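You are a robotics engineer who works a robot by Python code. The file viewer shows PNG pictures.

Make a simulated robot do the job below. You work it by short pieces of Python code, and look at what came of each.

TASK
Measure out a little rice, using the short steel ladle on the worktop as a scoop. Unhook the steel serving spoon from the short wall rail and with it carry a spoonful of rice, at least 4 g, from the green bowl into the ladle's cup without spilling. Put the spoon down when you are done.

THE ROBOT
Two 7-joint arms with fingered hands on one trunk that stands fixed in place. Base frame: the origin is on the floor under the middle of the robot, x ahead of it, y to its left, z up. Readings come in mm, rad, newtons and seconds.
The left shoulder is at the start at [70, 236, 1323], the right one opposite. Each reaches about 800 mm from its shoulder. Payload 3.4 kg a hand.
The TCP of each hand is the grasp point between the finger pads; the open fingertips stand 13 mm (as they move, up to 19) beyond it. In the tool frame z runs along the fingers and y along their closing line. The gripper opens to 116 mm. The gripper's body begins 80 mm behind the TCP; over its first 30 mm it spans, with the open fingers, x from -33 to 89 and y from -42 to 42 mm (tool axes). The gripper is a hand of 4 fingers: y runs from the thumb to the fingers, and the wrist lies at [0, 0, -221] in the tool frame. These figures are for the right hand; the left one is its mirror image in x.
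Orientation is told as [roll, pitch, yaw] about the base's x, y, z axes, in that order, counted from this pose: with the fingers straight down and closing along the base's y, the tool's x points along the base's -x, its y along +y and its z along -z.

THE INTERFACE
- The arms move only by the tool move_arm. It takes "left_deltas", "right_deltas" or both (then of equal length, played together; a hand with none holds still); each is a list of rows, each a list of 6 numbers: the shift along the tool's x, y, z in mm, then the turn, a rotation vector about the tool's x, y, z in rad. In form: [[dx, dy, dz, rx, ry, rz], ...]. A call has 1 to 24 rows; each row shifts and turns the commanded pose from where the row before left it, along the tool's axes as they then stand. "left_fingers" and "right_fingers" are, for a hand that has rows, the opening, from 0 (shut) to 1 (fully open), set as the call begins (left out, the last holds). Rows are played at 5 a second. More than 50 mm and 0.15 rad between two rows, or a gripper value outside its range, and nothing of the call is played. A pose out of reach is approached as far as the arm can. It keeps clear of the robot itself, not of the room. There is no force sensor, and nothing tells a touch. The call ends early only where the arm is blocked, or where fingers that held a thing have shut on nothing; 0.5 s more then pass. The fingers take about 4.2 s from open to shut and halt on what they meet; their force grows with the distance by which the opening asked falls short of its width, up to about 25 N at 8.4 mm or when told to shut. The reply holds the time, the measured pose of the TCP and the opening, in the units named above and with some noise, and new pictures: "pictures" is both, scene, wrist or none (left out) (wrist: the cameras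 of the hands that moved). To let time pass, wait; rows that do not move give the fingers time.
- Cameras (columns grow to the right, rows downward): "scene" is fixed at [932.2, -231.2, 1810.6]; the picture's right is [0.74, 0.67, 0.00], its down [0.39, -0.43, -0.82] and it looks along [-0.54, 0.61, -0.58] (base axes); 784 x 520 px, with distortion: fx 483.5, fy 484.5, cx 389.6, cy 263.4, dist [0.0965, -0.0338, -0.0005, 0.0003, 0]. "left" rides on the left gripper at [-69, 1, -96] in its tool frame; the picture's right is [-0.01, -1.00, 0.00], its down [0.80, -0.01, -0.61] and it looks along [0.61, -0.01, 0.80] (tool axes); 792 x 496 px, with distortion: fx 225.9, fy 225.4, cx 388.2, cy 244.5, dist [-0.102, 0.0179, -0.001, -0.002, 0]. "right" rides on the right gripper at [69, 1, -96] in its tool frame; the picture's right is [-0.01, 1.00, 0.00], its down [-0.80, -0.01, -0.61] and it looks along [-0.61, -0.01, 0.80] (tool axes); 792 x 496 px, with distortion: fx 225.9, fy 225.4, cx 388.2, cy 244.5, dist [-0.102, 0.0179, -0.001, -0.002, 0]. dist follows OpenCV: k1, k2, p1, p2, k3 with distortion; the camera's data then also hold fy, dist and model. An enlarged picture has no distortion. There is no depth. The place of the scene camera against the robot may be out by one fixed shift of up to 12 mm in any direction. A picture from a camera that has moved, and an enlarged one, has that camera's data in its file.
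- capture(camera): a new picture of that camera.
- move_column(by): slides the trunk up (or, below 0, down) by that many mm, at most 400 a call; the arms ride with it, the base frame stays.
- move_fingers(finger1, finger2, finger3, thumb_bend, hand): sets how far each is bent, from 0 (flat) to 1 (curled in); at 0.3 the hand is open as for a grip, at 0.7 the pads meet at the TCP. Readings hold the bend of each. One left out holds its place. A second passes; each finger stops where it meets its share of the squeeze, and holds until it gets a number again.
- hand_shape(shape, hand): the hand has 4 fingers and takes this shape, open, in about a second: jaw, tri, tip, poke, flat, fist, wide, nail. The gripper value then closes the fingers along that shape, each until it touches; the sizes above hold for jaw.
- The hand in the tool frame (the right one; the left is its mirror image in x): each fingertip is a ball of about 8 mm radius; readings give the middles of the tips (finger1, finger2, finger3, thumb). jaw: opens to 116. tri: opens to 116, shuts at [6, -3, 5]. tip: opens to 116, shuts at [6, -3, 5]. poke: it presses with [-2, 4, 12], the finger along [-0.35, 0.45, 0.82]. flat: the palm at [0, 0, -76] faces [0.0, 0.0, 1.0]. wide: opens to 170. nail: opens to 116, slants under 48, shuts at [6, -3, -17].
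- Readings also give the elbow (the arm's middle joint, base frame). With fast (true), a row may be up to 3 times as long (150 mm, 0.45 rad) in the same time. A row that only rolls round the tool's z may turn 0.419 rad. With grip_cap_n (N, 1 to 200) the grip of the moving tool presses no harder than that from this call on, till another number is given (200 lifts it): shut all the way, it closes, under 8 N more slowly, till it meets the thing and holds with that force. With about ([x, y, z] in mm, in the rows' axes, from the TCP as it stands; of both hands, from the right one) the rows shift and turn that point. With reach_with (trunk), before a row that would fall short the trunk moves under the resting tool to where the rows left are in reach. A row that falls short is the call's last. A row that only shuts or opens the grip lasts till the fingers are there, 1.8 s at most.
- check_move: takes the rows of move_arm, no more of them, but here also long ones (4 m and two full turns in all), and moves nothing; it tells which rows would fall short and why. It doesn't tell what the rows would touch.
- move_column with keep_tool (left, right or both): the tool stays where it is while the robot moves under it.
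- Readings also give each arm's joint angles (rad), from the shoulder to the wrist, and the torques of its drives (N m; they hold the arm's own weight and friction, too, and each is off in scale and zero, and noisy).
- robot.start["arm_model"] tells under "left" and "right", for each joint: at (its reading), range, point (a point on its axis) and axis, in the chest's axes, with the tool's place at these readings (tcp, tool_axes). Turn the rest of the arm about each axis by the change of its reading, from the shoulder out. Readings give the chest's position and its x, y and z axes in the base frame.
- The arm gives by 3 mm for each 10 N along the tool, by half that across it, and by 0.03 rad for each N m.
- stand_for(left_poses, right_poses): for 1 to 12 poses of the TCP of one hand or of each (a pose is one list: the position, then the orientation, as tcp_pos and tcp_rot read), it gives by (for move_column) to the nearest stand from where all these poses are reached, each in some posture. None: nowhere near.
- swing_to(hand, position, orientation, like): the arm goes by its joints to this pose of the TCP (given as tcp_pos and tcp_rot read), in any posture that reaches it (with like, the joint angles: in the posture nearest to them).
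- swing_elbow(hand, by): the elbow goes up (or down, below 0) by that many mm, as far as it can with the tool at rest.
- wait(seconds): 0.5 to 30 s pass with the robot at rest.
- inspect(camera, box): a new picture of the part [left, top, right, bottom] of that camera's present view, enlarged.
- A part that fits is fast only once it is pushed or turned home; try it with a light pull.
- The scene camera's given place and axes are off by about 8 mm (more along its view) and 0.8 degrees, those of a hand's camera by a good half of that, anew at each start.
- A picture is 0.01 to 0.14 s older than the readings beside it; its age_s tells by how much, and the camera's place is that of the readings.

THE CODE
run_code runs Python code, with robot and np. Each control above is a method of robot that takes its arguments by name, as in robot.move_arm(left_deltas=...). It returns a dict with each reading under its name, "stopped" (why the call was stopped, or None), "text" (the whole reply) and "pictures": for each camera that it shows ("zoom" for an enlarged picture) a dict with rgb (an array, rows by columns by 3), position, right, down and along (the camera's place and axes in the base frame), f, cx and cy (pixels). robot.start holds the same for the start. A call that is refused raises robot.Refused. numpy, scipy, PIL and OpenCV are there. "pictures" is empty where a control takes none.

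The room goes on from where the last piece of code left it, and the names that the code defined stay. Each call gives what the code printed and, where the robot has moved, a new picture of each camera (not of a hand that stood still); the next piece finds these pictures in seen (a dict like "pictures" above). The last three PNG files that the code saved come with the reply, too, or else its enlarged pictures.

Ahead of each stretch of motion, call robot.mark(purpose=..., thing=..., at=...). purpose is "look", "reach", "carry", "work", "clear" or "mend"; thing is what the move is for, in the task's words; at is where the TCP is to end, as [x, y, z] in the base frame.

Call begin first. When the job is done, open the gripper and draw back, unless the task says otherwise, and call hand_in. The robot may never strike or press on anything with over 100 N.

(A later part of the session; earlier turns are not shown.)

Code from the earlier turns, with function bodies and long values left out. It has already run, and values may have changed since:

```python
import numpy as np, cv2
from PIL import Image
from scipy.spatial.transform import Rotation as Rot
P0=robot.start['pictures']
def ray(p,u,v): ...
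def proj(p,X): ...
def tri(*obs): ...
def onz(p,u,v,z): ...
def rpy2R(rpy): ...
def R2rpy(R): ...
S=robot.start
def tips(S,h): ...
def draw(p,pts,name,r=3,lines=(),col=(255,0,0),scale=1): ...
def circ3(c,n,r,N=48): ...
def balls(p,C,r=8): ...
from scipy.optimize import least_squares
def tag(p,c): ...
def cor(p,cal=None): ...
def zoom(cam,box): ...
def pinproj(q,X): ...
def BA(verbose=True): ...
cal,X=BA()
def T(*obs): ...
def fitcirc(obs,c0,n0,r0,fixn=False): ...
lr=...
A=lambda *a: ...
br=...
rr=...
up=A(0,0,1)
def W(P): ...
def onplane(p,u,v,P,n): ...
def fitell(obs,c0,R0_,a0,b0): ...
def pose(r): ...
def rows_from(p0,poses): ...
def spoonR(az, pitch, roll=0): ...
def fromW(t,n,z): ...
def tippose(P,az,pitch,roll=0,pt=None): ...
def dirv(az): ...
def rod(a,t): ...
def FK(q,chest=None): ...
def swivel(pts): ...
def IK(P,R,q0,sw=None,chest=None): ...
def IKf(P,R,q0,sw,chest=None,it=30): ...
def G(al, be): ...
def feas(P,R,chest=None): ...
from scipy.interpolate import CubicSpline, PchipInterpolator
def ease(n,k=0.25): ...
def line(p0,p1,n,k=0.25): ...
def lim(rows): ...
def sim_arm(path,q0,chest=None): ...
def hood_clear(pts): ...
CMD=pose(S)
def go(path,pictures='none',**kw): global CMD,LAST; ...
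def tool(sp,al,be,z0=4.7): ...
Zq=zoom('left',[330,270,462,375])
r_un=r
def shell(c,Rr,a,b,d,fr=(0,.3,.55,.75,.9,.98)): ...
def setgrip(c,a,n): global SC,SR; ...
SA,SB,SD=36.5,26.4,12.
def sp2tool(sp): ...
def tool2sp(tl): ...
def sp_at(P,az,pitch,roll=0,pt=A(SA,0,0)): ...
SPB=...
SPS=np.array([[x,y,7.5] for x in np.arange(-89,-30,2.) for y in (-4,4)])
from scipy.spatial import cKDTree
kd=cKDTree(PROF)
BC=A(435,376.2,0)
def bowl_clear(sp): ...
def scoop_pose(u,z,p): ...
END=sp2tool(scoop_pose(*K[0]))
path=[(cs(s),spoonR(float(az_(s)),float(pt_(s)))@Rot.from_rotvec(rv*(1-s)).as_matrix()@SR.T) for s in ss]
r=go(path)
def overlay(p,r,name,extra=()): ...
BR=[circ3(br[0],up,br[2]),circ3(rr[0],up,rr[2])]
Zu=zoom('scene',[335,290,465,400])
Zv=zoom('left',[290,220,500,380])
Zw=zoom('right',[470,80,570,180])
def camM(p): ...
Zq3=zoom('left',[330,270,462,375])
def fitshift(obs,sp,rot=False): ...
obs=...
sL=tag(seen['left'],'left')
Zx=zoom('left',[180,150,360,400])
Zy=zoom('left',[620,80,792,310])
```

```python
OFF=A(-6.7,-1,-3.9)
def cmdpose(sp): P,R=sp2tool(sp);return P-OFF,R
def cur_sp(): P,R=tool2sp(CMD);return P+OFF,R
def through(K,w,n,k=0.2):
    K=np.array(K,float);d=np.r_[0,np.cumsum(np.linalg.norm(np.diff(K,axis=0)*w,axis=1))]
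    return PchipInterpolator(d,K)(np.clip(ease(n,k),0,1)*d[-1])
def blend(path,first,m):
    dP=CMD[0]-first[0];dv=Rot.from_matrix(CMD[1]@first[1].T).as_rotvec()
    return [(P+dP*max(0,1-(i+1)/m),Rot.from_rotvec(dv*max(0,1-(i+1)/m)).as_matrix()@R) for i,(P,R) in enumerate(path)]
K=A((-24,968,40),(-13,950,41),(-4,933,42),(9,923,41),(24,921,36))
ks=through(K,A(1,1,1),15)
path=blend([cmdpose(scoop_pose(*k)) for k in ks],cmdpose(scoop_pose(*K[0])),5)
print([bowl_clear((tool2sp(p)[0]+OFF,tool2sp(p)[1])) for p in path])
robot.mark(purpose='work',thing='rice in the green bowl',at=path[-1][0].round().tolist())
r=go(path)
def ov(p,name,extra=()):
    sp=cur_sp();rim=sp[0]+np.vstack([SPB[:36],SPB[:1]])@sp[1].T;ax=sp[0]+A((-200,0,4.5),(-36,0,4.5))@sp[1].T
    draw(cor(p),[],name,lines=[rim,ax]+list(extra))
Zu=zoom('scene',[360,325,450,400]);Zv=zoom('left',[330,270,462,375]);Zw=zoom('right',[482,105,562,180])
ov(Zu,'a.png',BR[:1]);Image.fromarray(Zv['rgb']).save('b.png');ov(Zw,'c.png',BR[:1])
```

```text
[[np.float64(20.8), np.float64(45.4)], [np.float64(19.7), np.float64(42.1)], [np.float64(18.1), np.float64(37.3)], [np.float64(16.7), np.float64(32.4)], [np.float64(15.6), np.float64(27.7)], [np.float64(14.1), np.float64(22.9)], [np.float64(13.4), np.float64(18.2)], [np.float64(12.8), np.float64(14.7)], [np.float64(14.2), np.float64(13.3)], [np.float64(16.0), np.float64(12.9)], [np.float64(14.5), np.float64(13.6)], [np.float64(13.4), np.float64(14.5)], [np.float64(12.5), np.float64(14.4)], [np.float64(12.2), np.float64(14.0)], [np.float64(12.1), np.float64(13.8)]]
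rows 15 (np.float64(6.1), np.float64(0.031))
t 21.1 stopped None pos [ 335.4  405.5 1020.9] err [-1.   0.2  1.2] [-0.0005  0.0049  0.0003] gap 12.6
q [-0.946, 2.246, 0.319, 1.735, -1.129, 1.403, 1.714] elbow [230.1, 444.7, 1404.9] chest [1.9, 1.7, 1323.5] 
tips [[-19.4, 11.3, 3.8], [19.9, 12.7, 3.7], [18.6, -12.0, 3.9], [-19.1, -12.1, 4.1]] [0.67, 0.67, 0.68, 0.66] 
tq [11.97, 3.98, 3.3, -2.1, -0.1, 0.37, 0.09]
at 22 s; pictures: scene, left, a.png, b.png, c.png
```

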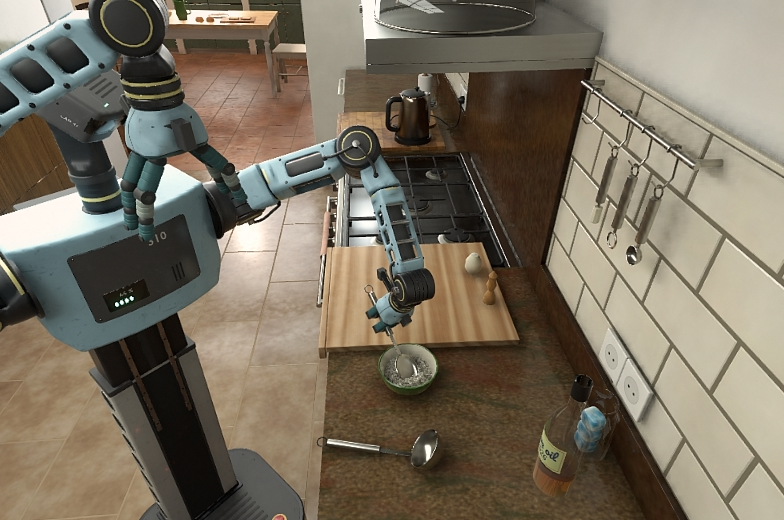

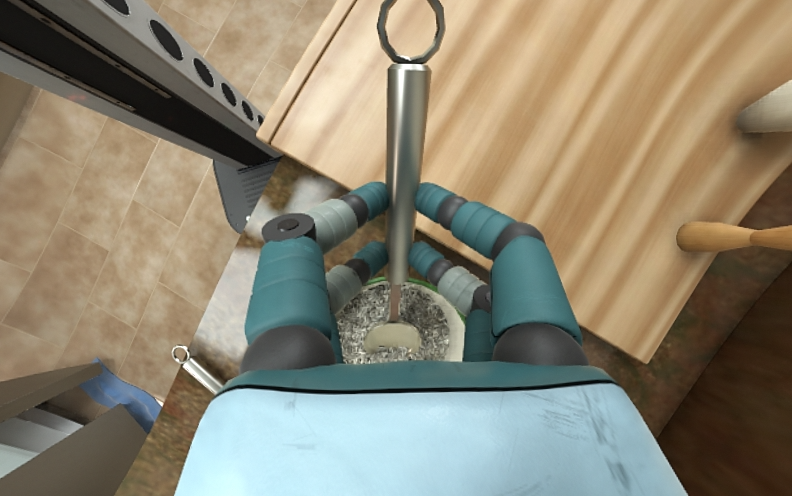

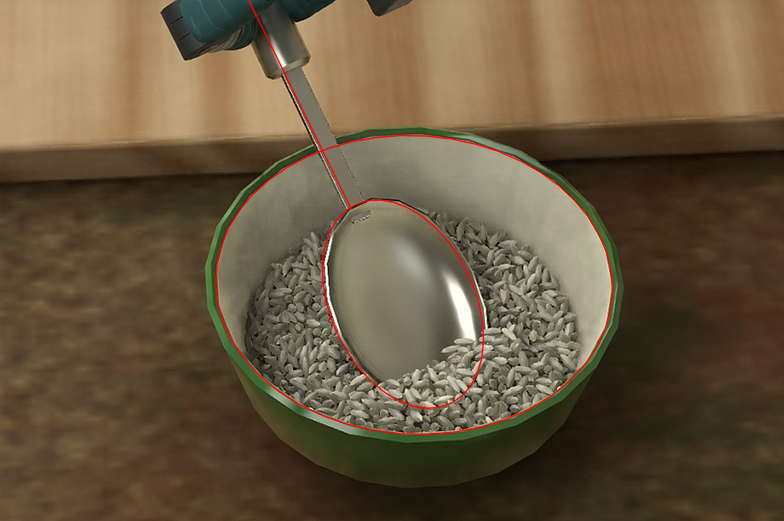

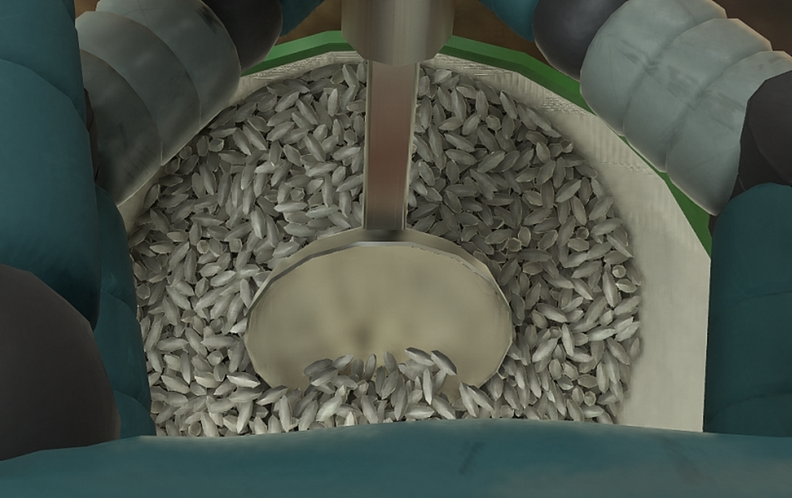

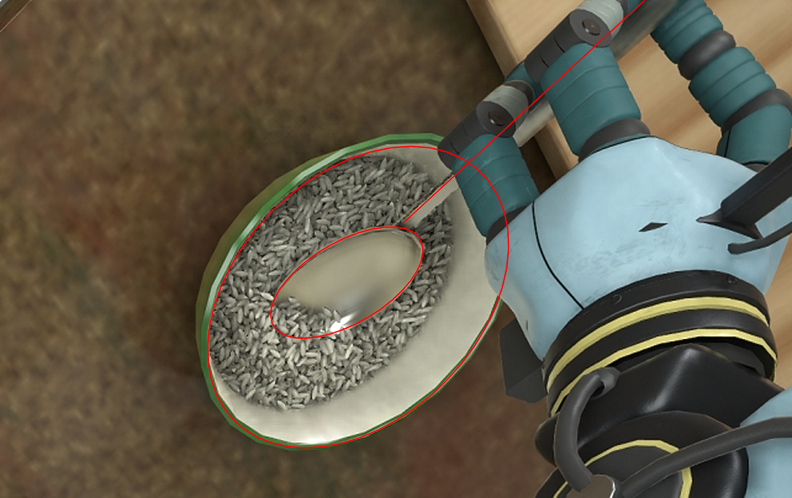

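```python
K=A((24,921,36),(31,917,34),(38,918.5,29),(44,923,24),(48,929,20),(50,938,15),(50,950,9),(47,968,3),(44,988,0))
for k in K:
    sp=scoop_pose(*k);Q=sp[0]+SPB@sp[1].T;print(k,bowl_clear(sp),'lowest',Q[:,2].min().round(1),'centre z',sp[0][2].round(1))
```

```text
[ 24. 921.  36.] [np.float64(12.1), np.float64(13.8)] lowest 919.1 centre z 942.5
[ 31. 917.  34.] [np.float64(7.2), np.float64(11.1)] lowest 914.9 centre z 937.4
[ 38.  918.5  29. ] [np.float64(4.9), np.float64(6.6)] lowest 915.6 centre z 936.2
[ 44. 923.  24.] [np.float64(5.2), np.float64(3.4)] lowest 919.4 centre z 937.8
[ 48. 929.  20.] [np.float64(6.8), np.float64(2.3)] lowest 924.8 centre z 941.5
[ 50. 938.  15.] [np.float64(8.6), np.float64(1.2)] lowest 932.5 centre z 947.4
[ 50. 950.   9.] [np.float64(12.2), np.float64(0.9)] lowest 942.6 centre z 955.7
[ 47. 968.   3.] [np.float64(20.6), np.float64(6.4)] lowest 957.8 centre z 969.9
[ 44. 988.   0.] [np.float64(34.0), np.float64(18.4)] lowest 976.2 centre z 988.0
at 22 s; pictures: none, as the robot has not moved
```

```python
K=A((24,921,36),(31,916.5,34),(38,918,29),(44,922.5,25))
ks=through(K,A(1,1,1),8)
path=[cmdpose(scoop_pose(*k)) for k in ks]
print([bowl_clear(scoop_pose(*k)) for k in ks])
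robot.mark(purpose='work',thing='rice in the green bowl',at=path[-1][0].round().tolist())
r=go(path)
Zu=zoom('scene',[360,325,450,400]);Zv=zoom('left',[330,270,462,375]);Zw=zoom('right',[482,105,562,180])
ov(Zu,'a.png',BR[:1]);Image.fromarray(Zv['rgb']).save('b.png');ov(Zw,'c.png',BR[:1])
```

```text
[[np.float64(10.6), np.float64(13.1)], [np.float64(8.3), np.float64(11.6)], [np.float64(6.5), np.float64(10.5)], [np.float64(5.4), np.float64(8.7)], [np.float64(4.6), np.float64(6.4)], [np.float64(4.3), np.float64(5.2)], [np.float64(4.8), np.float64(4.9)], [np.float64(4.9), np.float64(4.9)]]
rows 8 (np.float64(5.0), np.float64(0.042))
t 24.9 stopped None pos [339.2 403.6 995.8] err [-1.4 -0.6  1.7] [ 0.0026  0.003  -0.0011] gap 12.0
q [-0.873, 2.121, 0.267, 1.854, -1.285, 1.234, 1.778] elbow [201.8, 464.5, 1397.3] chest [1.7, 2.0, 1323.6] 
tips [[-19.4, 11.3, 3.8], [19.9, 12.7, 3.7], [18.6, -12.0, 3.9], [-18.6, -13.4, 4.5]] [0.67, 0.67, 0.68, 0.66] 
tq [12.22, 3.98, 3.57, -1.2, -0.15, 0.09, 0.14]
at 26 s; pictures: scene, left, a.png, b.png, c.png
```

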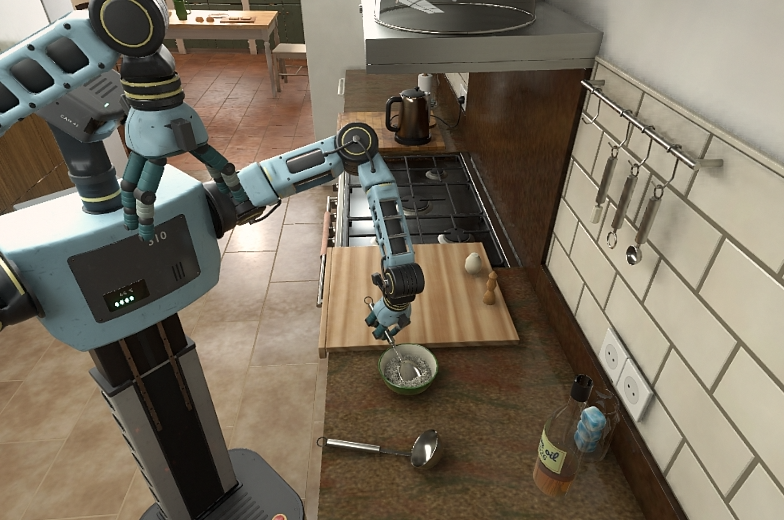

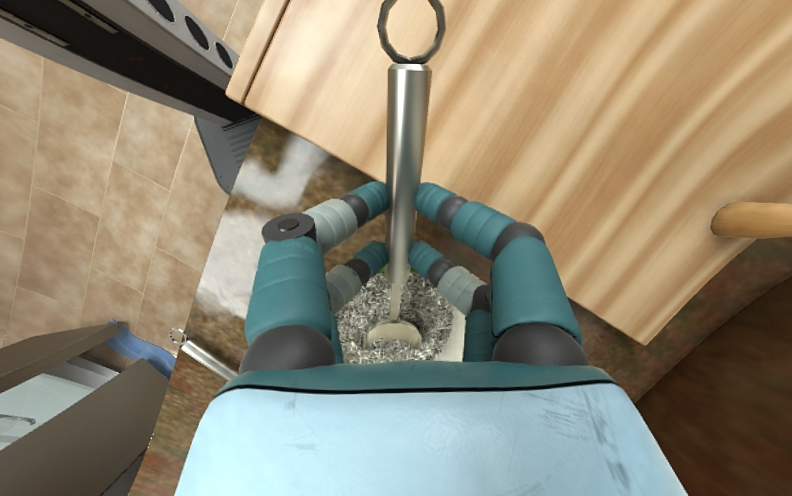

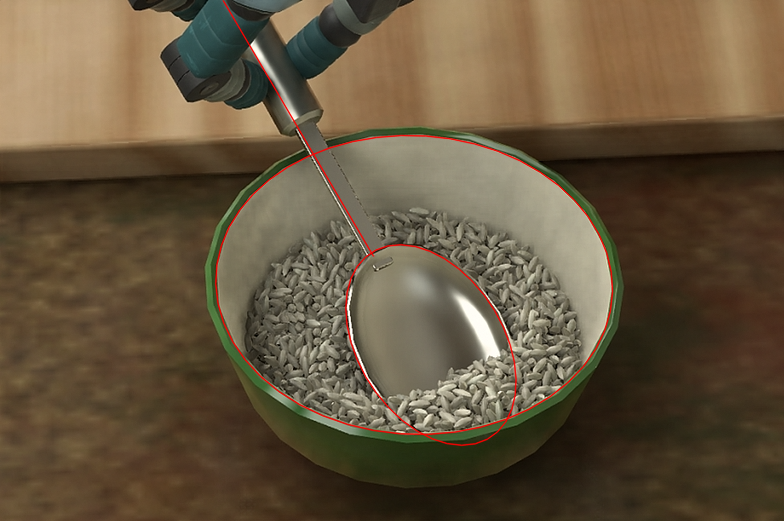

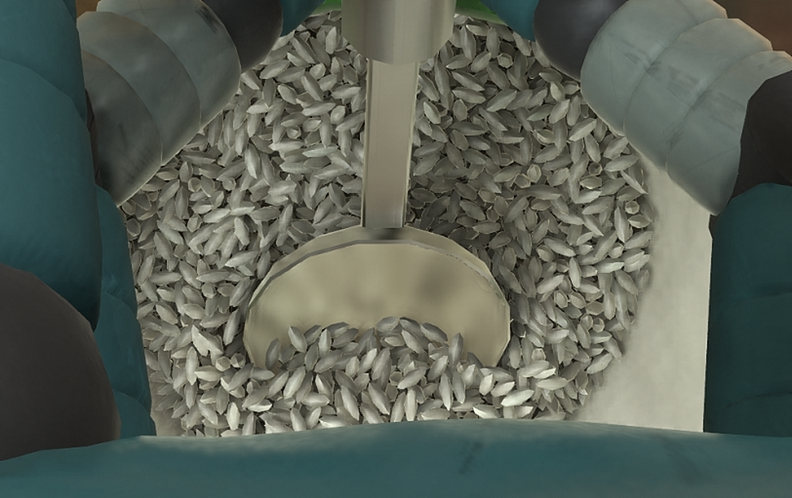

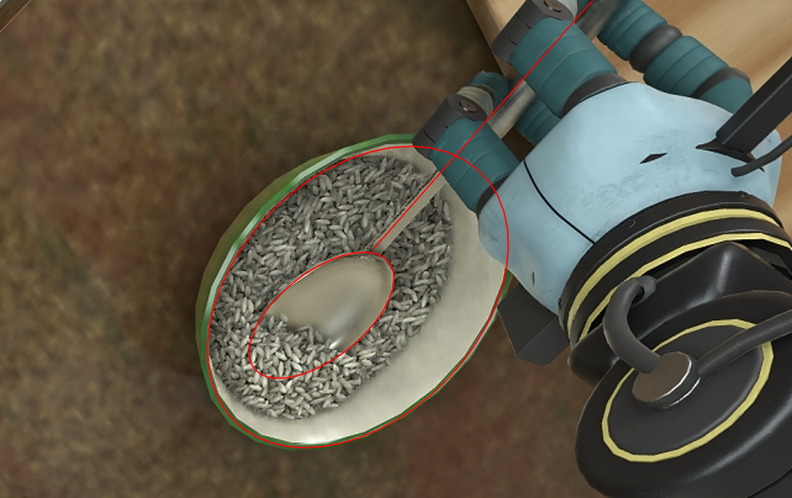

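```python
FT=np.array([[x,s*y,z] for x in (-19.5,19.5) for s in (-1,1) for y,z in np.vstack([np.linspace((12.5,4),(46,-28),8),np.linspace((46,-28),(36,-75),5)])])
SPH=np.array([[x,8.7*np.cos(a),4.5+8.7*np.sin(a)] for x in np.arange(-200,-87,2.) for a in np.linspace(0,2*np.pi,13)])
def bowl_clear(sp):
    f=lambda Q: kd.query(np.stack([np.linalg.norm(Q[:,:2]-BC[:2],axis=1),Q[:,2]],1))[0].min()
    P,R=sp2tool(sp)
    return [round(float(v),1) for v in (f(sp[0]+SPB@sp[1].T),f(sp[0]+np.vstack([SPS,SPH])@sp[1].T),f(P+FT@R.T)-9)]
def sc6(u,w,z,az,p,ro): return sp_at(BC+u*dirv(az)+w*dirv(az+90)+z*up,az,p,ro)
K=A((44,0,922.5,-15,25,0),(41,2,922,-11,26.5,15),(39,5,921.5,-2,27.5,28),(38,11,922,10,27.5,28),(39,15,924,18,26,14),(41,15,928,20,23.5,2))
for k in K:
    sp=sc6(*k);Q=sp[0]+SPB@sp[1].T;print(k,bowl_clear(sp),'lowest',Q[:,2].min().round(1),'rim z',Q[[0,-3,-6,-9,-12],2].round(0),Q[[3,6,9],2].round(0))
ks=through(K,A(1,1,1,.6,1,.5),18)
path=[cmdpose(sc6(*k)) for k in ks];print(np.min([bowl_clear(sc6(*k)) for k in ks],0),lim(rows_from(CMD,path)))
print(robot.check_move(left_deltas=rows_from(CMD,path))['text'])
```

```text
[ 44.    0.  922.5 -15.   25.    0. ] [4.9, 4.9, 18.1] lowest 919.1 rim z [922. 925. 926. 927. 929.] [925. 930. 938.]
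[ 41.    2.  922.  -11.   26.5  15. ] [6.1, 5.5, 20.4] lowest 918.1 rim z [922. 925. 925. 927. 929.] [927. 935. 944.]
[ 39.    5.  921.5  -2.   27.5  28. ] [5.8, 5.8, 22.0] lowest 916.4 rim z [922. 925. 926. 927. 929.] [929. 939. 949.]
[ 38.   11.  922.   10.   27.5  28. ] [5.5, 5.4, 23.9] lowest 916.9 rim z [922. 926. 926. 927. 929.] [930. 940. 950.]
[ 39.  15. 924.  18.  26.  14.] [5.8, 4.4, 24.2] lowest 920.0 rim z [924. 926. 927. 929. 930.] [929. 937. 946.]
[ 41.   15.  928.   20.   23.5   2. ] [8.1, 4.6, 22.2] lowest 924.4 rim z [928. 929. 930. 932. 933.] [930. 936. 943.]
[ 5.1  4.4 18.5] (np.float64(5.5), np.float64(0.124))
every row is in reach
left fingertips at the last pose, as now bent (base frame): [[318.0, 336.0, 1000.0], [352.0, 347.0, 986.0], [344.0, 371.0, 986.0], [310.0, 360.0, 999.0]]
at 30 s; pictures: scene
```

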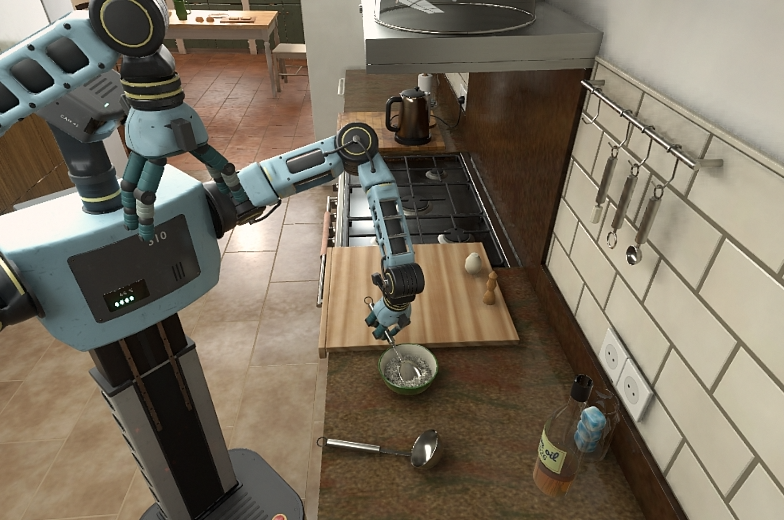

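```python
ks=through(K[:4],A(1,1,1,.6,1,.5),14)
path=[cmdpose(sc6(*k)) for k in ks]
robot.mark(purpose='work',thing='rice in the green bowl',at=path[-1][0].round().tolist())
r=go(path)
Zu=zoom('scene',[360,325,450,400]);Zv=zoom('left',[330,270,462,375]);Zw=zoom('right',[482,105,562,180])
ov(Zu,'a.png',BR[:1]);Image.fromarray(Zv['rgb']).save('b.png');ov(Zw,'c.png',BR[:1])
```

```text
rows 14 (np.float64(4.0), np.float64(0.097))
t 34.1 stopped None pos [ 334.1  368.8 1000.1] err [-0.1  0.2 -0.1] [-0.0004 -0.0037 -0.0038] gap 11.9
q [-0.813, 1.819, 0.227, 1.681, -0.822, 1.246, 1.773] elbow [142.9, 500.4, 1351.1] chest [1.8, 2.0, 1323.9] 
tips [[-19.4, 11.3, 3.8], [19.9, 12.7, 3.7], [18.6, -12.0, 3.9], [-17.7, -12.1, 4.0]] [0.68, 0.67, 0.68, 0.66] 
tq [8.65, 5.19, 3.76, -0.95, 0.31, 0.5, 0.26]
at 35 s; pictures: scene, left, a.png, b.png, c.png
```

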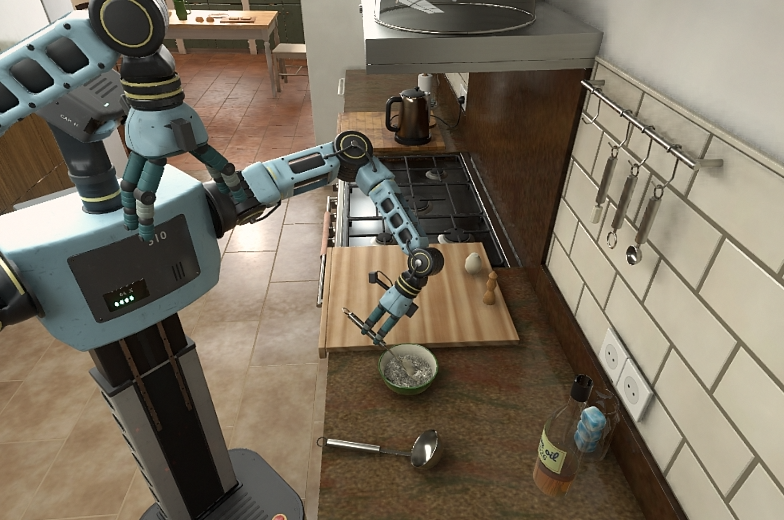

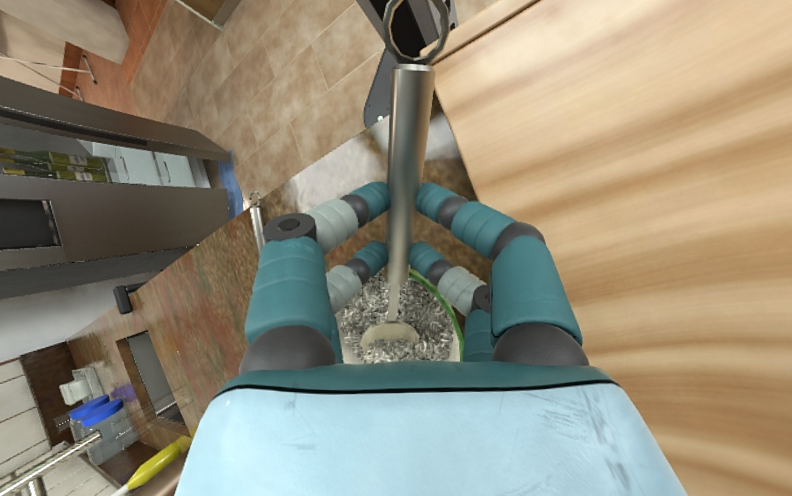

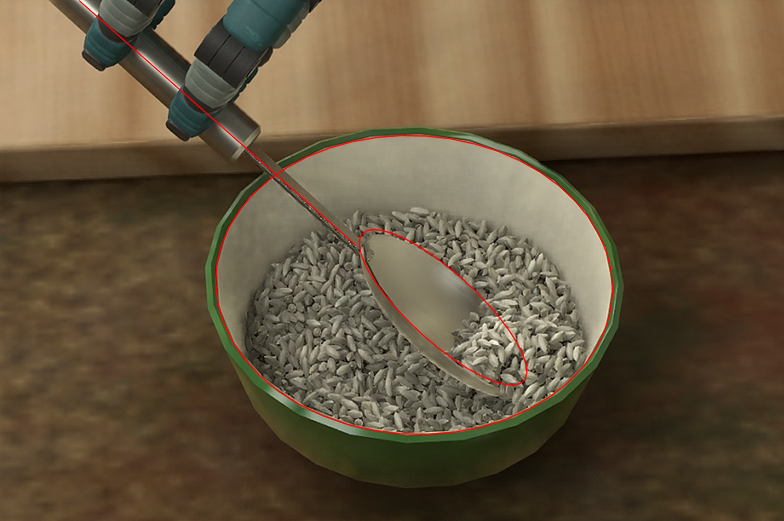

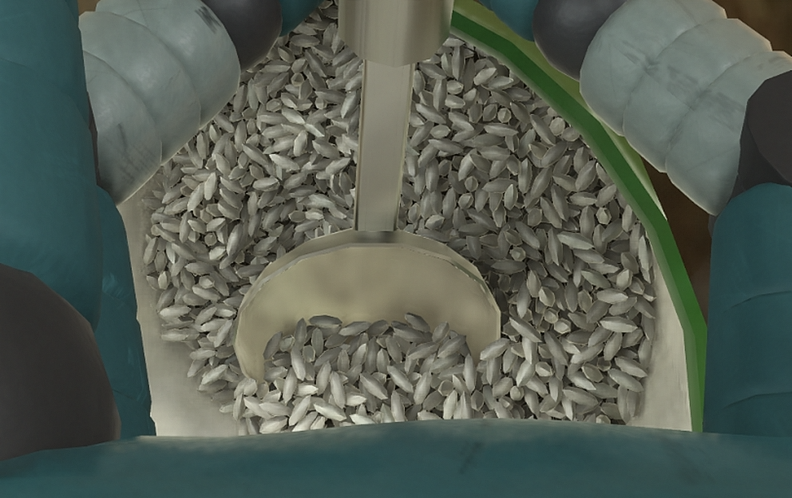

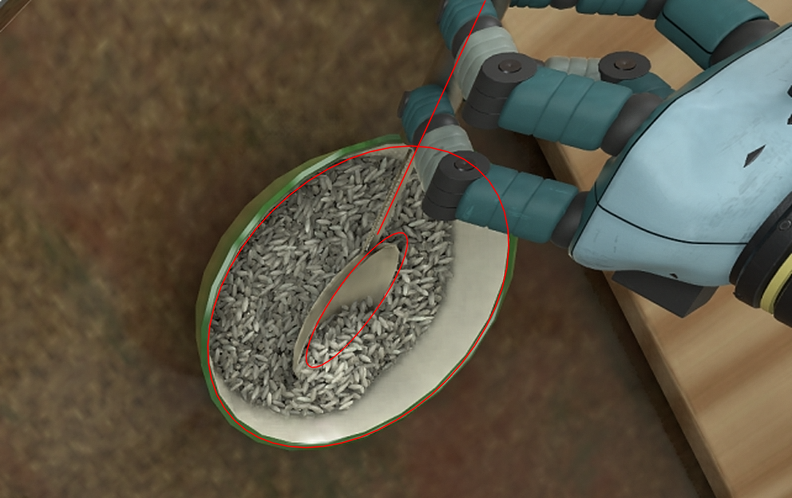

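```python
K=A((38,11,922,10,27.5,28),(39,15,924,16,26,14),(42,17,928,18,23.5,1),(46,16,938,18,18.5,-2),(48,14,951,18,12.5,0),(45,9,969,17,5,0),(38,3,986,16,-2,0),(33,0,998,15,-6,0))
ks=through(K,A(1,1,1,.6,1,.6),24,0.15)
path=[cmdpose(sc6(*k)) for k in ks];cl=np.array([bowl_clear(sc6(*k)) for k in ks]);print(cl.T)
chk=robot.check_move(left_deltas=rows_from(CMD,path))['text'];print(chk)
if chk.startswith('every') and cl.min()>3.5:
    robot.mark(purpose='work',thing='rice in the green bowl',at=path[-1][0].round().tolist())
    r=go(path)
    Zu=zoom('scene',[360,320,450,400]);Zv=zoom('left',[330,270,462,375]);Zw=zoom('right',[482,105,562,180])
    ov(Zu,'a.png',BR[:1]);Image.fromarray(Zv['rgb']).save('b.png');ov(Zw,'c.png',BR[:1])
```

```text
[[ 5.5  5.7  5.7  6.   6.4  7.3  7.7  8.3  9.   9.9 11.2 13.  15.2 17.7
  20.3 23.3 26.6 30.2 33.9 37.7 38.4 38.7 39.  39.2]
 [ 5.2  5.   4.6  4.4  4.6  5.   5.6  6.2  6.7  7.2  7.8  8.4  9.1  9.9
  10.7 11.5 12.2 13.  13.9 15.1 16.5 18.  19.  19.6]
 [24.1 24.4 24.7 23.5 22.1 21.1 20.5 20.1 20.  20.1 20.3 20.9 21.8 22.9
  24.  25.1 26.4 27.9 29.5 31.  32.6 33.9 34.9 35.4]]
every row is in reach
left fingertips at the last pose, as now bent (base frame): [[301.0, 328.0, 977.0], [337.0, 336.0, 983.0], [331.0, 360.0, 983.0], [295.0, 352.0, 978.0]]
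rows 24 (np.float64(2.8), np.float64(0.119))
t 44.7 stopped None pos [315.1 344.3 982.9] err [-1.8  0.6 -0.5] [0.0018 0.0032 0.0003] gap 11.7
q [-0.36, 2.023, -0.295, 2.414, -2.009, 0.791, 2.929] elbow [135.8, 485.6, 1419.4] chest [1.7, 2.0, 1323.9] 
tips [[-19.4, 11.3, 3.8], [19.9, 12.7, 3.7], [18.6, -12.0, 3.9], [-17.7, -12.1, 4.0]] [0.68, 0.67, 0.68, 0.66] 
tq [7.86, 5.37, 3.01, 0.24, -0.23, 0.09, 0.1]
at 45 s; pictures: scene, left, a.png, b.png, c.png
```

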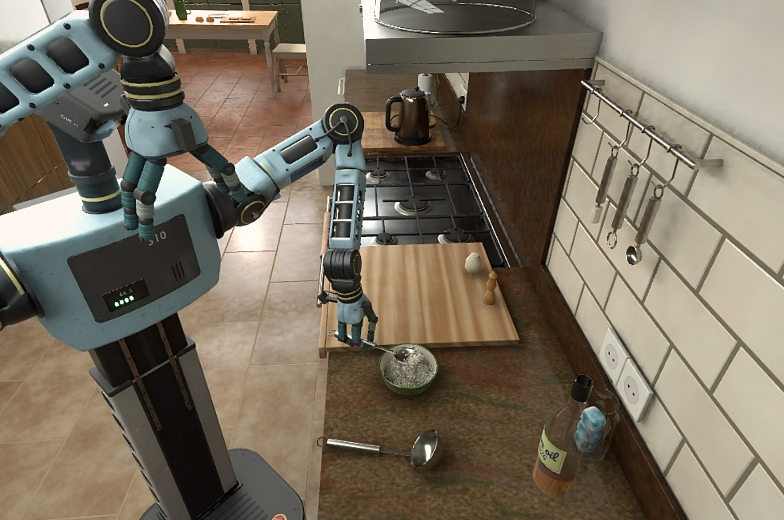

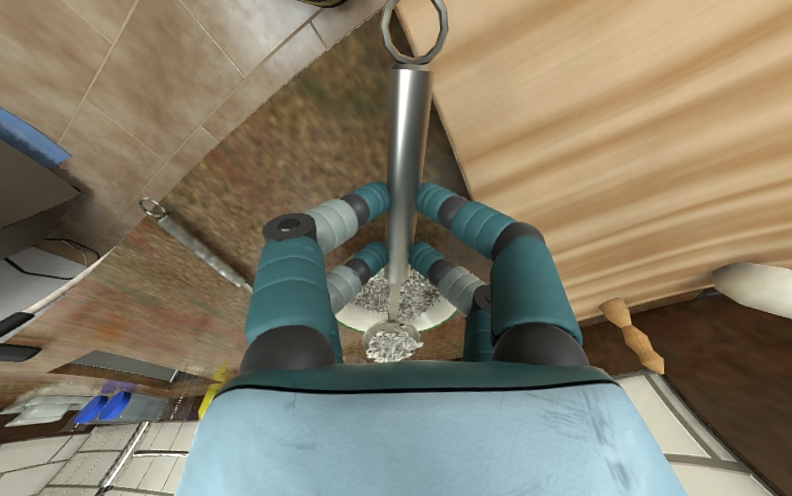

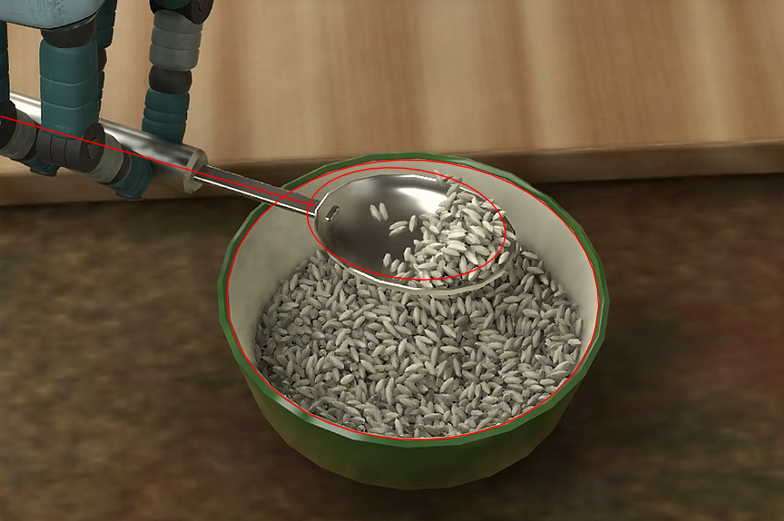

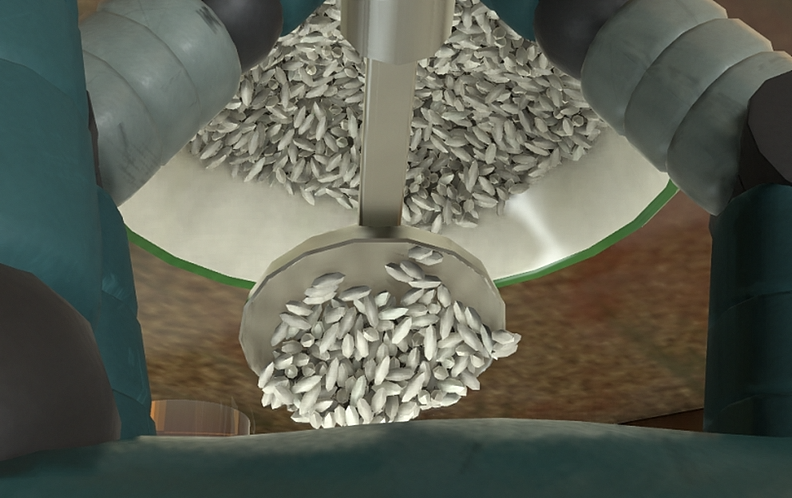

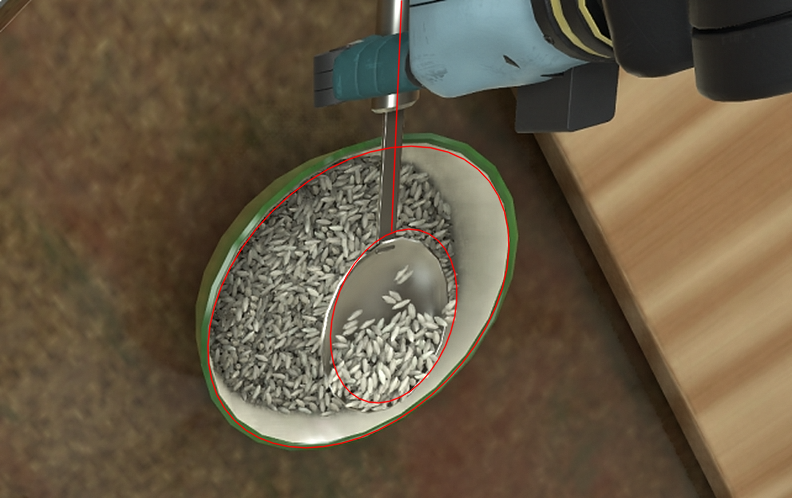

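```python
Ys=zoom('scene',[390,343,428,369]);Yr=zoom('right',[507,136,537,168]);Yl=zoom('left',[357,318,429,366])
```

```text
at 45 s; pictures: 099_zoom.png, 100_zoom.png, 101_zoom.png
```

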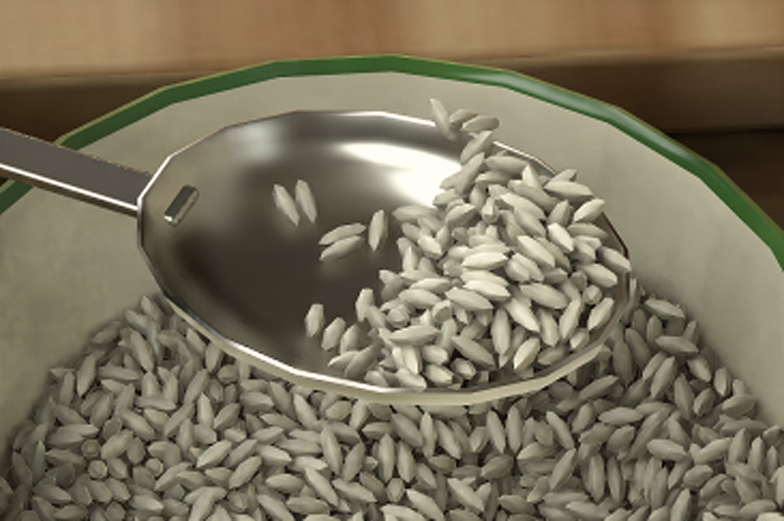

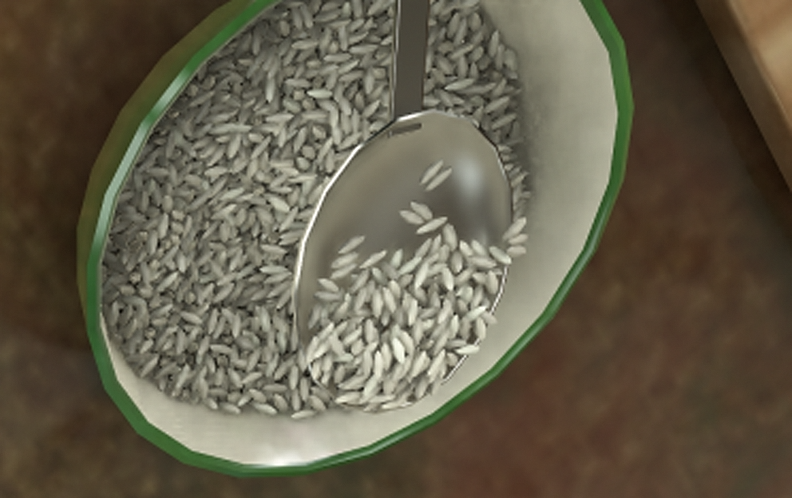

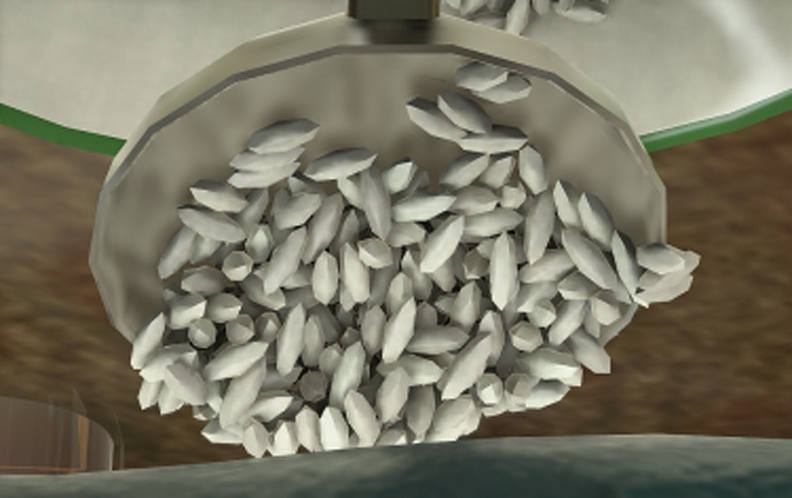

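```python
oS=(Ys,A((139,207),(168,158),(220,127),(280,112),(350,111),(420,119),(530,157),(605,218),(632,268),(631,300),(603,343),(540,375),(470,390),(400,392),(330,381),(260,356),(200,323),(160,285),(140,245)))
oR=(Yr,A((432,111),(465,118),(492,143),(507,180),(511,220),(505,275),(465,360),(410,405),(370,410),(335,398),(310,375),(298,330),(298,285),(306,235),(328,187),(360,145),(397,119)))
oL=(Yl,A((385,44),(460,47),(525,62),(580,87),(627,126),(655,180),(665,240),(640,322),(130,345),(98,300),(90,255),(106,190),(150,130),(220,82),(300,54)))
sp=cur_sp();x,rms=fitshift([oS,oR],sp,True);print(x,rms)
spv=(sp[0]+x[:3],sp[1]@Rot.from_rotvec(x[3:]).as_matrix())
xl,rms=fitshift([oL],spv,False);print(xl,rms,fitshift([oL],spv,True))
cl_=cor(Yl);cl_['position']=cl_['position']-xl[:3]
cams=[cor(Ys),cor(Yr),cl_]
def insp(P): return (spv[1].T@(P-spv[0])).round(1)
for m in [((286,204),(431,171),(502,88)),((341,248),(409,217),(434,118)),((378,230),(432,225),(491,140)),((315,320),(351,245),(283,136)),((481,123),(514,250),(672,288))]:
    P,e_=tri(*[(c,*uv) for c,uv in zip(cams,m)]);print(insp(P),e_)
def sweep(cams,org,Rf,xs,ys,zs,sig):
    XX,YY=np.meshgrid(xs,ys);sc=[]
    gs=[cv2.GaussianBlur(cv2.cvtColor(c['rgb'],cv2.COLOR_RGB2GRAY).astype(np.float32),(0,0),1.) for c in cams]
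    Gb=lambda a,s=sig: cv2.GaussianBlur(a,(0,0),s)
    for z in zs:
        Pw=org+np.stack([XX.ravel(),YY.ravel(),0*XX.ravel()+z],1)@Rf.T;ims=[]
        for c,g in zip(cams,gs):
            uv=pinproj(c,Pw).astype(np.float32).reshape(*XX.shape,2);a=cv2.remap(g,uv[...,0],uv[...,1],cv2.INTER_LINEAR)
            a=Gb(a,1.5)-Gb(a,7);ims.append(a/np.sqrt(Gb(a*a)+4))
        sc.append(np.mean([Gb(ims[i]*ims[j]) for i in range(len(ims)) for j in range(i)],0))
    sc=np.array(sc);return XX,YY,np.array(zs)[sc.argmax(0)],sc.max(0)
XX,YY,ZZ,SS=sweep(cams,spv[0],spv[1],np.arange(-20,42,.25),np.arange(-30,30,.25),np.arange(-12,12,.4),12)
np.set_printoptions(linewidth=200,suppress=True)
print(XX[0,64::16]);print((-ZZ[24:-20:16,64::16]).round(0));print(SS[24:-20:16,64::16].round(1))
```

```text
[ 4.746e+00 -8.870e-01 -4.760e-01  4.000e-03 -4.200e-02 -2.600e-02] 2.76
[-5.783 -1.694  3.823 -0.     0.     0.   ] 5.67 (array([-0.6  , -0.301,  2.838,  0.01 ,  0.06 ,  0.06 ]), np.float64(1.76))
[-19.7  -9.6   6.4] [0.5, 1.3, 1.6]
[-9.3 -5.   8.2] [0.6, 0.9, 0.4]
[ -5.7 -10.3   7.8] [0.5, 0.7, 0.4]
[-6.8  9.1  8.3] [0.2, 0.8, 0.6]
[  3.7 -26.2  -1.9] [0.8, 1.1, 0.4]
[-4.  0.  4.  8. 12. 16. 20. 24. 28. 32. 36. 40.]
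[[  2.   2.   2.   2.   2.   2.  -6. -10. -11. -11. -10.  -9.]
 [  5.  -0.  -0.   2.   2.  -5.   3.   3. -11. -11.  -3. -10.]
 [ -7.   3. -11. -11.   8.   4.   4.   3.   3.   0.  -0.  -8.]
 [-10.   6. -11.  10.  10.   8. -12.   6.  -3.  -3.  -0.  -7.]
 [ -3.  -3.  -3.  -0.  -6.  -7.   8.   6.  -3.  -0.  -0.  -5.]
 [ -7.  -7.  -1.  -2.   2.  -7.   8.  -6.   0.   0. -11. -12.]
 [ -7.  -7. -10. -10.   3.   3.   8.  -1.   7. -11. -11.   6.]
 [  5.  -7. -10. -10.   3.  10.  10.  -7.   6.   6. -11.   7.]
 [ -9.  -4.  -8.   3.  -9.  10.  10.   6.   6.   8.  -4.   7.]
 [ -4.  -6.  -6.   3.  -8.   2. -10. -10.   5.  10.   3.   7.]
 [  0.  -6.  -6.  10.   1.   1.   2.  -3.   5.  -2.   3.  10.]
 [-12.   1.  -1.   0.   0.   1.  10.  -4.   5.  -6.  -1.  11.]
 [-11.  11.  -1.   2.   2.   2.  -4.  -4.  -4.  -5.  -6.   4.]]
[[0.1 0.2 0.2 0.2 0.1 0.1 0.1 0.2 0.2 0.1 0.1 0.2]
 [0.2 0.2 0.2 0.2 0.2 0.1 0.1 0.2 0.1 0.1 0.1 0.1]
 [0.2 0.1 0.2 0.2 0.2 0.1 0.2 0.3 0.2 0.1 0.2 0.1]
 [0.3 0.1 0.2 0.2 0.2 0.1 0.1 0.1 0.3 0.2 0.2 0.2]
 [0.3 0.2 0.2 0.2 0.2 0.2 0.2 0.2 0.3 0.2 0.1 0.2]
 [0.2 0.2 0.2 0.2 0.2 0.2 0.2 0.1 0.2 0.2 0.1 0.1]
 [0.2 0.2 0.3 0.2 0.2 0.2 0.1 0.1 0.1 0.1 0.2 0.2]
 [0.2 0.1 0.2 0.2 0.2 0.2 0.2 0.1 0.2 0.1 0.2 0.3]
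 [0.2 0.1 0.1 0.1 0.2 0.2 0.2 0.1 0.3 0.1 0.1 0.2]
 [0.3 0.3 0.3 0.2 0.2 0.2 0.2 0.2 0.2 0.1 0.1 0.1]
 [0.3 0.3 0.3 0.2 0.2 0.2 0.2 0.2 0.3 0.2 0.1 0.1]
 [0.2 0.1 0.1 0.1 0.2 0.2 0.1 0.2 0.2 0.2 0.2 0.2]
 [0.2 0.1 0.1 0.1 0.1 0.1 0.2 0.3 0.2 0.2 0.2 0.1]]
at 45 s; pictures: none, as the robot has not moved
```

```python
ms=[((420,298),(378,301),(325,278)),((432,285),(389,297),(353,272)),((486,261),(409,308),(398,330)),((470,298),(371,334),(291,340)),((540,252),(399,350),(393,392)),((415,336),(360,280),(283,262)),((414,213),(450,235),(531,170)),((470,173),(468,255),(590,258)),((567,189),(460,350),(545,372)),((545,296),(352,366),(235,360)),((518,203),(437,328),(467,362))]
for m in ms:
    P,e_=tri(*[(c,*uv) for c,uv in zip(cams,m)]);P2,e2_=tri((cams[0],*m[0]),(cams[2],*m[2]));print(insp(P),e_,insp(P2),e2_,pinproj(cams[1],P2).round())
```

```text
[7.8 5.3 1.7] [0.5, 0.8, 0.5] [8.4 5.2 1.5] [0.1, 0.1] [[380. 306.]]
[8.  2.4 2.2] [0.9, 1.0, 0.4] [8.7 2.4 2. ] [0.3, 0.3] [[391. 303.]]
[13.1 -2.1 -0.4] [2.2, 2.6, 1.2] [15.3 -1.9 -1. ] [0.5, 0.5] [[413. 326.]]
[15.4  7.7 -1.4] [2.2, 1.5, 0.9] [16.3  7.5 -1.9] [1.4, 1.4] [[377. 342.]]
[22.  -0.9 -3.4] [3.3, 3.6, 0.2] [23.1 -2.2 -4.3] [1.5, 1.5] [[419. 358.]]
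[5.8 8.6 4.8] [3.2, 4.3, 2.7] [9.6 9.6 4. ] [0.5, 0.5] [[358. 314.]]
[ -2.  -14.3   6.7] [0.7, 0.9, 0.4] [ -1.3 -14.2   6.6] [0.1, 0.1] [[451. 241.]]
[  4.  -18.7   1.8] [1.9, 2.9, 1.1] [  5.4 -19.6   1.2] [0.3, 0.3] [[483. 265.]]
[ 23.1 -15.1  -3.2] [2.4, 2.6, 1.5] [ 21.4 -16.5  -3.2] [1.2, 1.2] [[476. 334.]]
[24.1 10.5 -1.8] [7.7, 3.7, 4.3] [26.1  9.8 -2.8] [5.9, 5.9] [[368. 382.]]
[16.8 -8.3 -4.2] [2.7, 1.9, 1.0] [16.6 -9.3 -4.4] [1.8, 1.8] [[450. 325.]]
at 45 s; pictures: none, as the robot has not moved
```

```python
OFF=OFF+x[:3];print(OFF)
LC,LN,LRad=lr[0],lr[1],lr[2];LAZ=np.degrees(np.arctan2(-LN[1],-LN[0]));print(LAZ)
g_=np.random.default_rng(0).normal(size=(30000,3));g_/=np.linalg.norm(g_,axis=1)[:,None]
LP=np.vstack([LC+39*g_[g_@LN<0],circ3(LC,LN,39.5,240),np.linspace(X['lring'],X['lhend'],100)+9*up]);kl=cKDTree(LP)
def lad_clear(sp):
    P,R=sp2tool(sp);f=lambda Q: kl.query(Q)[0].min()
    return [round(float(v),1) for v in (f(sp[0]+SPB@sp[1].T),f(sp[0]+np.vstack([SPS,SPH])@sp[1].T),f(P+FT@R.T)-9)]
def lp6(u,w,z,az,p,ro): return sp_at(LC*[1,1,0]+u*dirv(LAZ)+w*dirv(LAZ+90)+z*up,az,p,ro)
def inl(P): d=P-LC*[1,1,0];return A(d@dirv(LAZ),d@dirv(LAZ+90),d[2]).round(1)
sp=cur_sp();k0=inl(sp[0]+SA*sp[1][:,0]);print(k0)
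KC=A((*k0,15,-6,0),(-25,110,997,12,-5,0),(-10,35,988,10,-3,0),(0,-4,962,10,0,0))
KP_=A((0,-4,962,10,0,0),(7,-5,935,12,7,2),(10,-5,923,15,20,6),(11,-7,921,18,33,20),(11,-8,924,21,44,31),(11,-8,928,24,55,42),(11,-8,931,26,62,58))
for k in np.vstack([KC,KP_]):
    sp=lp6(*k);Q=sp[0]+SPB[:36]@sp[1].T;P,R=sp2tool(sp);wr=P-221*R[:,2]
    print(k,lad_clear(sp),bowl_clear(sp),'pour pt',inl(Q[Q[:,2].argmin()]),'tilt',np.degrees(np.arccos(-sp[1][2,2])).round(),'wrist',wr.round(),np.linalg.norm(wr-A(70,236,1323)).round())
kc=through(KC,A(1,1,1,1,1,1),20,0.3);path=[cmdpose(lp6(*k)) for k in kc]
print(lim(rows_from(CMD,path)),np.min([lad_clear(lp6(*k))+bowl_clear(lp6(*k)) for k in kc],0))
full=path[1::2]+[cmdpose(lp6(*k)) for k in through(KP_,A(1,1,1,1,1,1),14)]
print(robot.check_move(left_deltas=rows_from(CMD,full))['text'])
for q,pts,er in sim_arm(full,LAST['left_joint angles'])[1::2]: print(q.round(2),round(swivel(pts)),round(er,3))
```

```text
[-1.954 -1.887 -4.376]
32.577313990002935
[-23.2 179.  997.5]
[-23.2 179.  997.5  15.   -6.    0. ] [142.4, 183.8, 192.4] [42.1, 18.6, 31.3] pour pt [-92.4 200.9 989.9] tilt 6.0 wrist [ 284.  328. 1197.] 265.0
[-25. 110. 997.  12.  -5.   0.] [87.8, 133.6, 141.8] [21.5, 21.0, 26.0] pour pt [-93.1 135.6 990.6] tilt 5.0 wrist [ 320.  280. 1200.] 282.0
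[-10.  35. 988.  10.  -3.   0.] [38.3, 82.9, 88.2] [51.8, 52.6, 39.7] pour pt [-77.3  63.  984.2] tilt 3.0 wrist [ 379.  233. 1198.] 333.0
[  0.  -4. 962.  10.   0.   0.] [23.1, 46.2, 47.5] [85.3, 80.6, 45.5] pour pt [ -0.  -4. 962.] tilt 0.0 wrist [ 420.  207. 1181.] 378.0
[  0.  -4. 962.  10.   0.   0.] [23.1, 46.2, 47.5] [85.3, 80.6, 45.5] pour pt [ -0.  -4. 962.] tilt 0.0 wrist [ 420.  207. 1181.] 378.0
[  7.  -5. 935.  12.   7.   2.] [10.7, 33.6, 36.8] [90.5, 84.7, 41.3] pour pt [  8.1  -0.5 934.9] tilt 7.0 wrist [ 453.  217. 1174.] 412.0
[ 10.  -5. 923.  15.  20.   6.] [7.4, 38.0, 47.8] [94.3, 89.7, 51.9] pour pt [ 10.7  -0.4 922.7] tilt 21.0 wrist [ 509.  241. 1188.] 459.0
[ 11.  -7. 921.  18.  33.  20.] [11.1, 46.9, 73.2] [99.5, 102.0, 63.9] pour pt [  9.7   2.1 919.6] tilt 38.0 wrist [ 548.  302. 1190.] 501.0
[ 11.  -8. 924.  21.  44.  31.] [12.4, 58.1, 92.6] [104.1, 116.8, 79.4] pour pt [  7.8   0.5 922.2] tilt 52.0 wrist [ 569.  349. 1182.] 531.0
[ 11.  -8. 928.  24.  55.  42.] [8.9, 56.2, 111.8] [108.9, 128.6, 95.7] pour pt [  5.9  -0.4 926.3] tilt 65.0 wrist [ 577.  390. 1166.] 552.0
[ 11.  -8. 931.  26.  62.  58.] [3.9, 51.3, 109.2] [115.1, 135.6, 103.9] pour pt [  3.8  -2.4 929.3] tilt 76.0 wrist [ 543.  420. 1141.] 539.0
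(np.float64(11.8), np.float64(0.012)) [22.9 46.2 47.5 21.5 17.4 24.4]
every row is in reach
left fingertips at the last pose, as now bent (base frame): [[535.0, 201.0, 1099.0], [552.0, 210.0, 1067.0], [530.0, 215.0, 1057.0], [513.0, 205.0, 1089.0]]
[-0.51  1.96 -0.1   2.38 -1.99  0.87  2.91] 122 0.0
[-0.82  2.05  0.28  2.32 -1.92  0.91  2.96] 121 0.001
[-0.98  2.24  0.46  2.2  -1.78  0.86  2.96] 125 0.0
[-1.11  2.4   0.59  2.03 -1.62  0.85  2.91] 127 0.0
[-1.15  2.5   0.59  1.92 -1.51  0.81  2.85] 130 0.002
[-1.15  2.55  0.56  1.88 -1.44  0.76  2.81] 133 0.003
[-1.15  2.57  0.55  1.76 -1.17  0.78  2.6 ] 135 0.038
[-1.15  2.57  0.57  1.5  -0.72  1.01  2.25] 136 0.123
[-1.15  2.57  0.48  1.25 -0.21  1.2   1.95] 141 0.214
[-1.15  2.57  0.38  1.02  0.21  1.45  1.89] 147 0.42
[-1.15  2.57  0.26  0.95  0.59  1.56  1.93] 153 0.554
[-1.15  2.57  0.18  1.03  0.78  1.51  1.9 ] 157 0.507
at 45 s; pictures: scene
```

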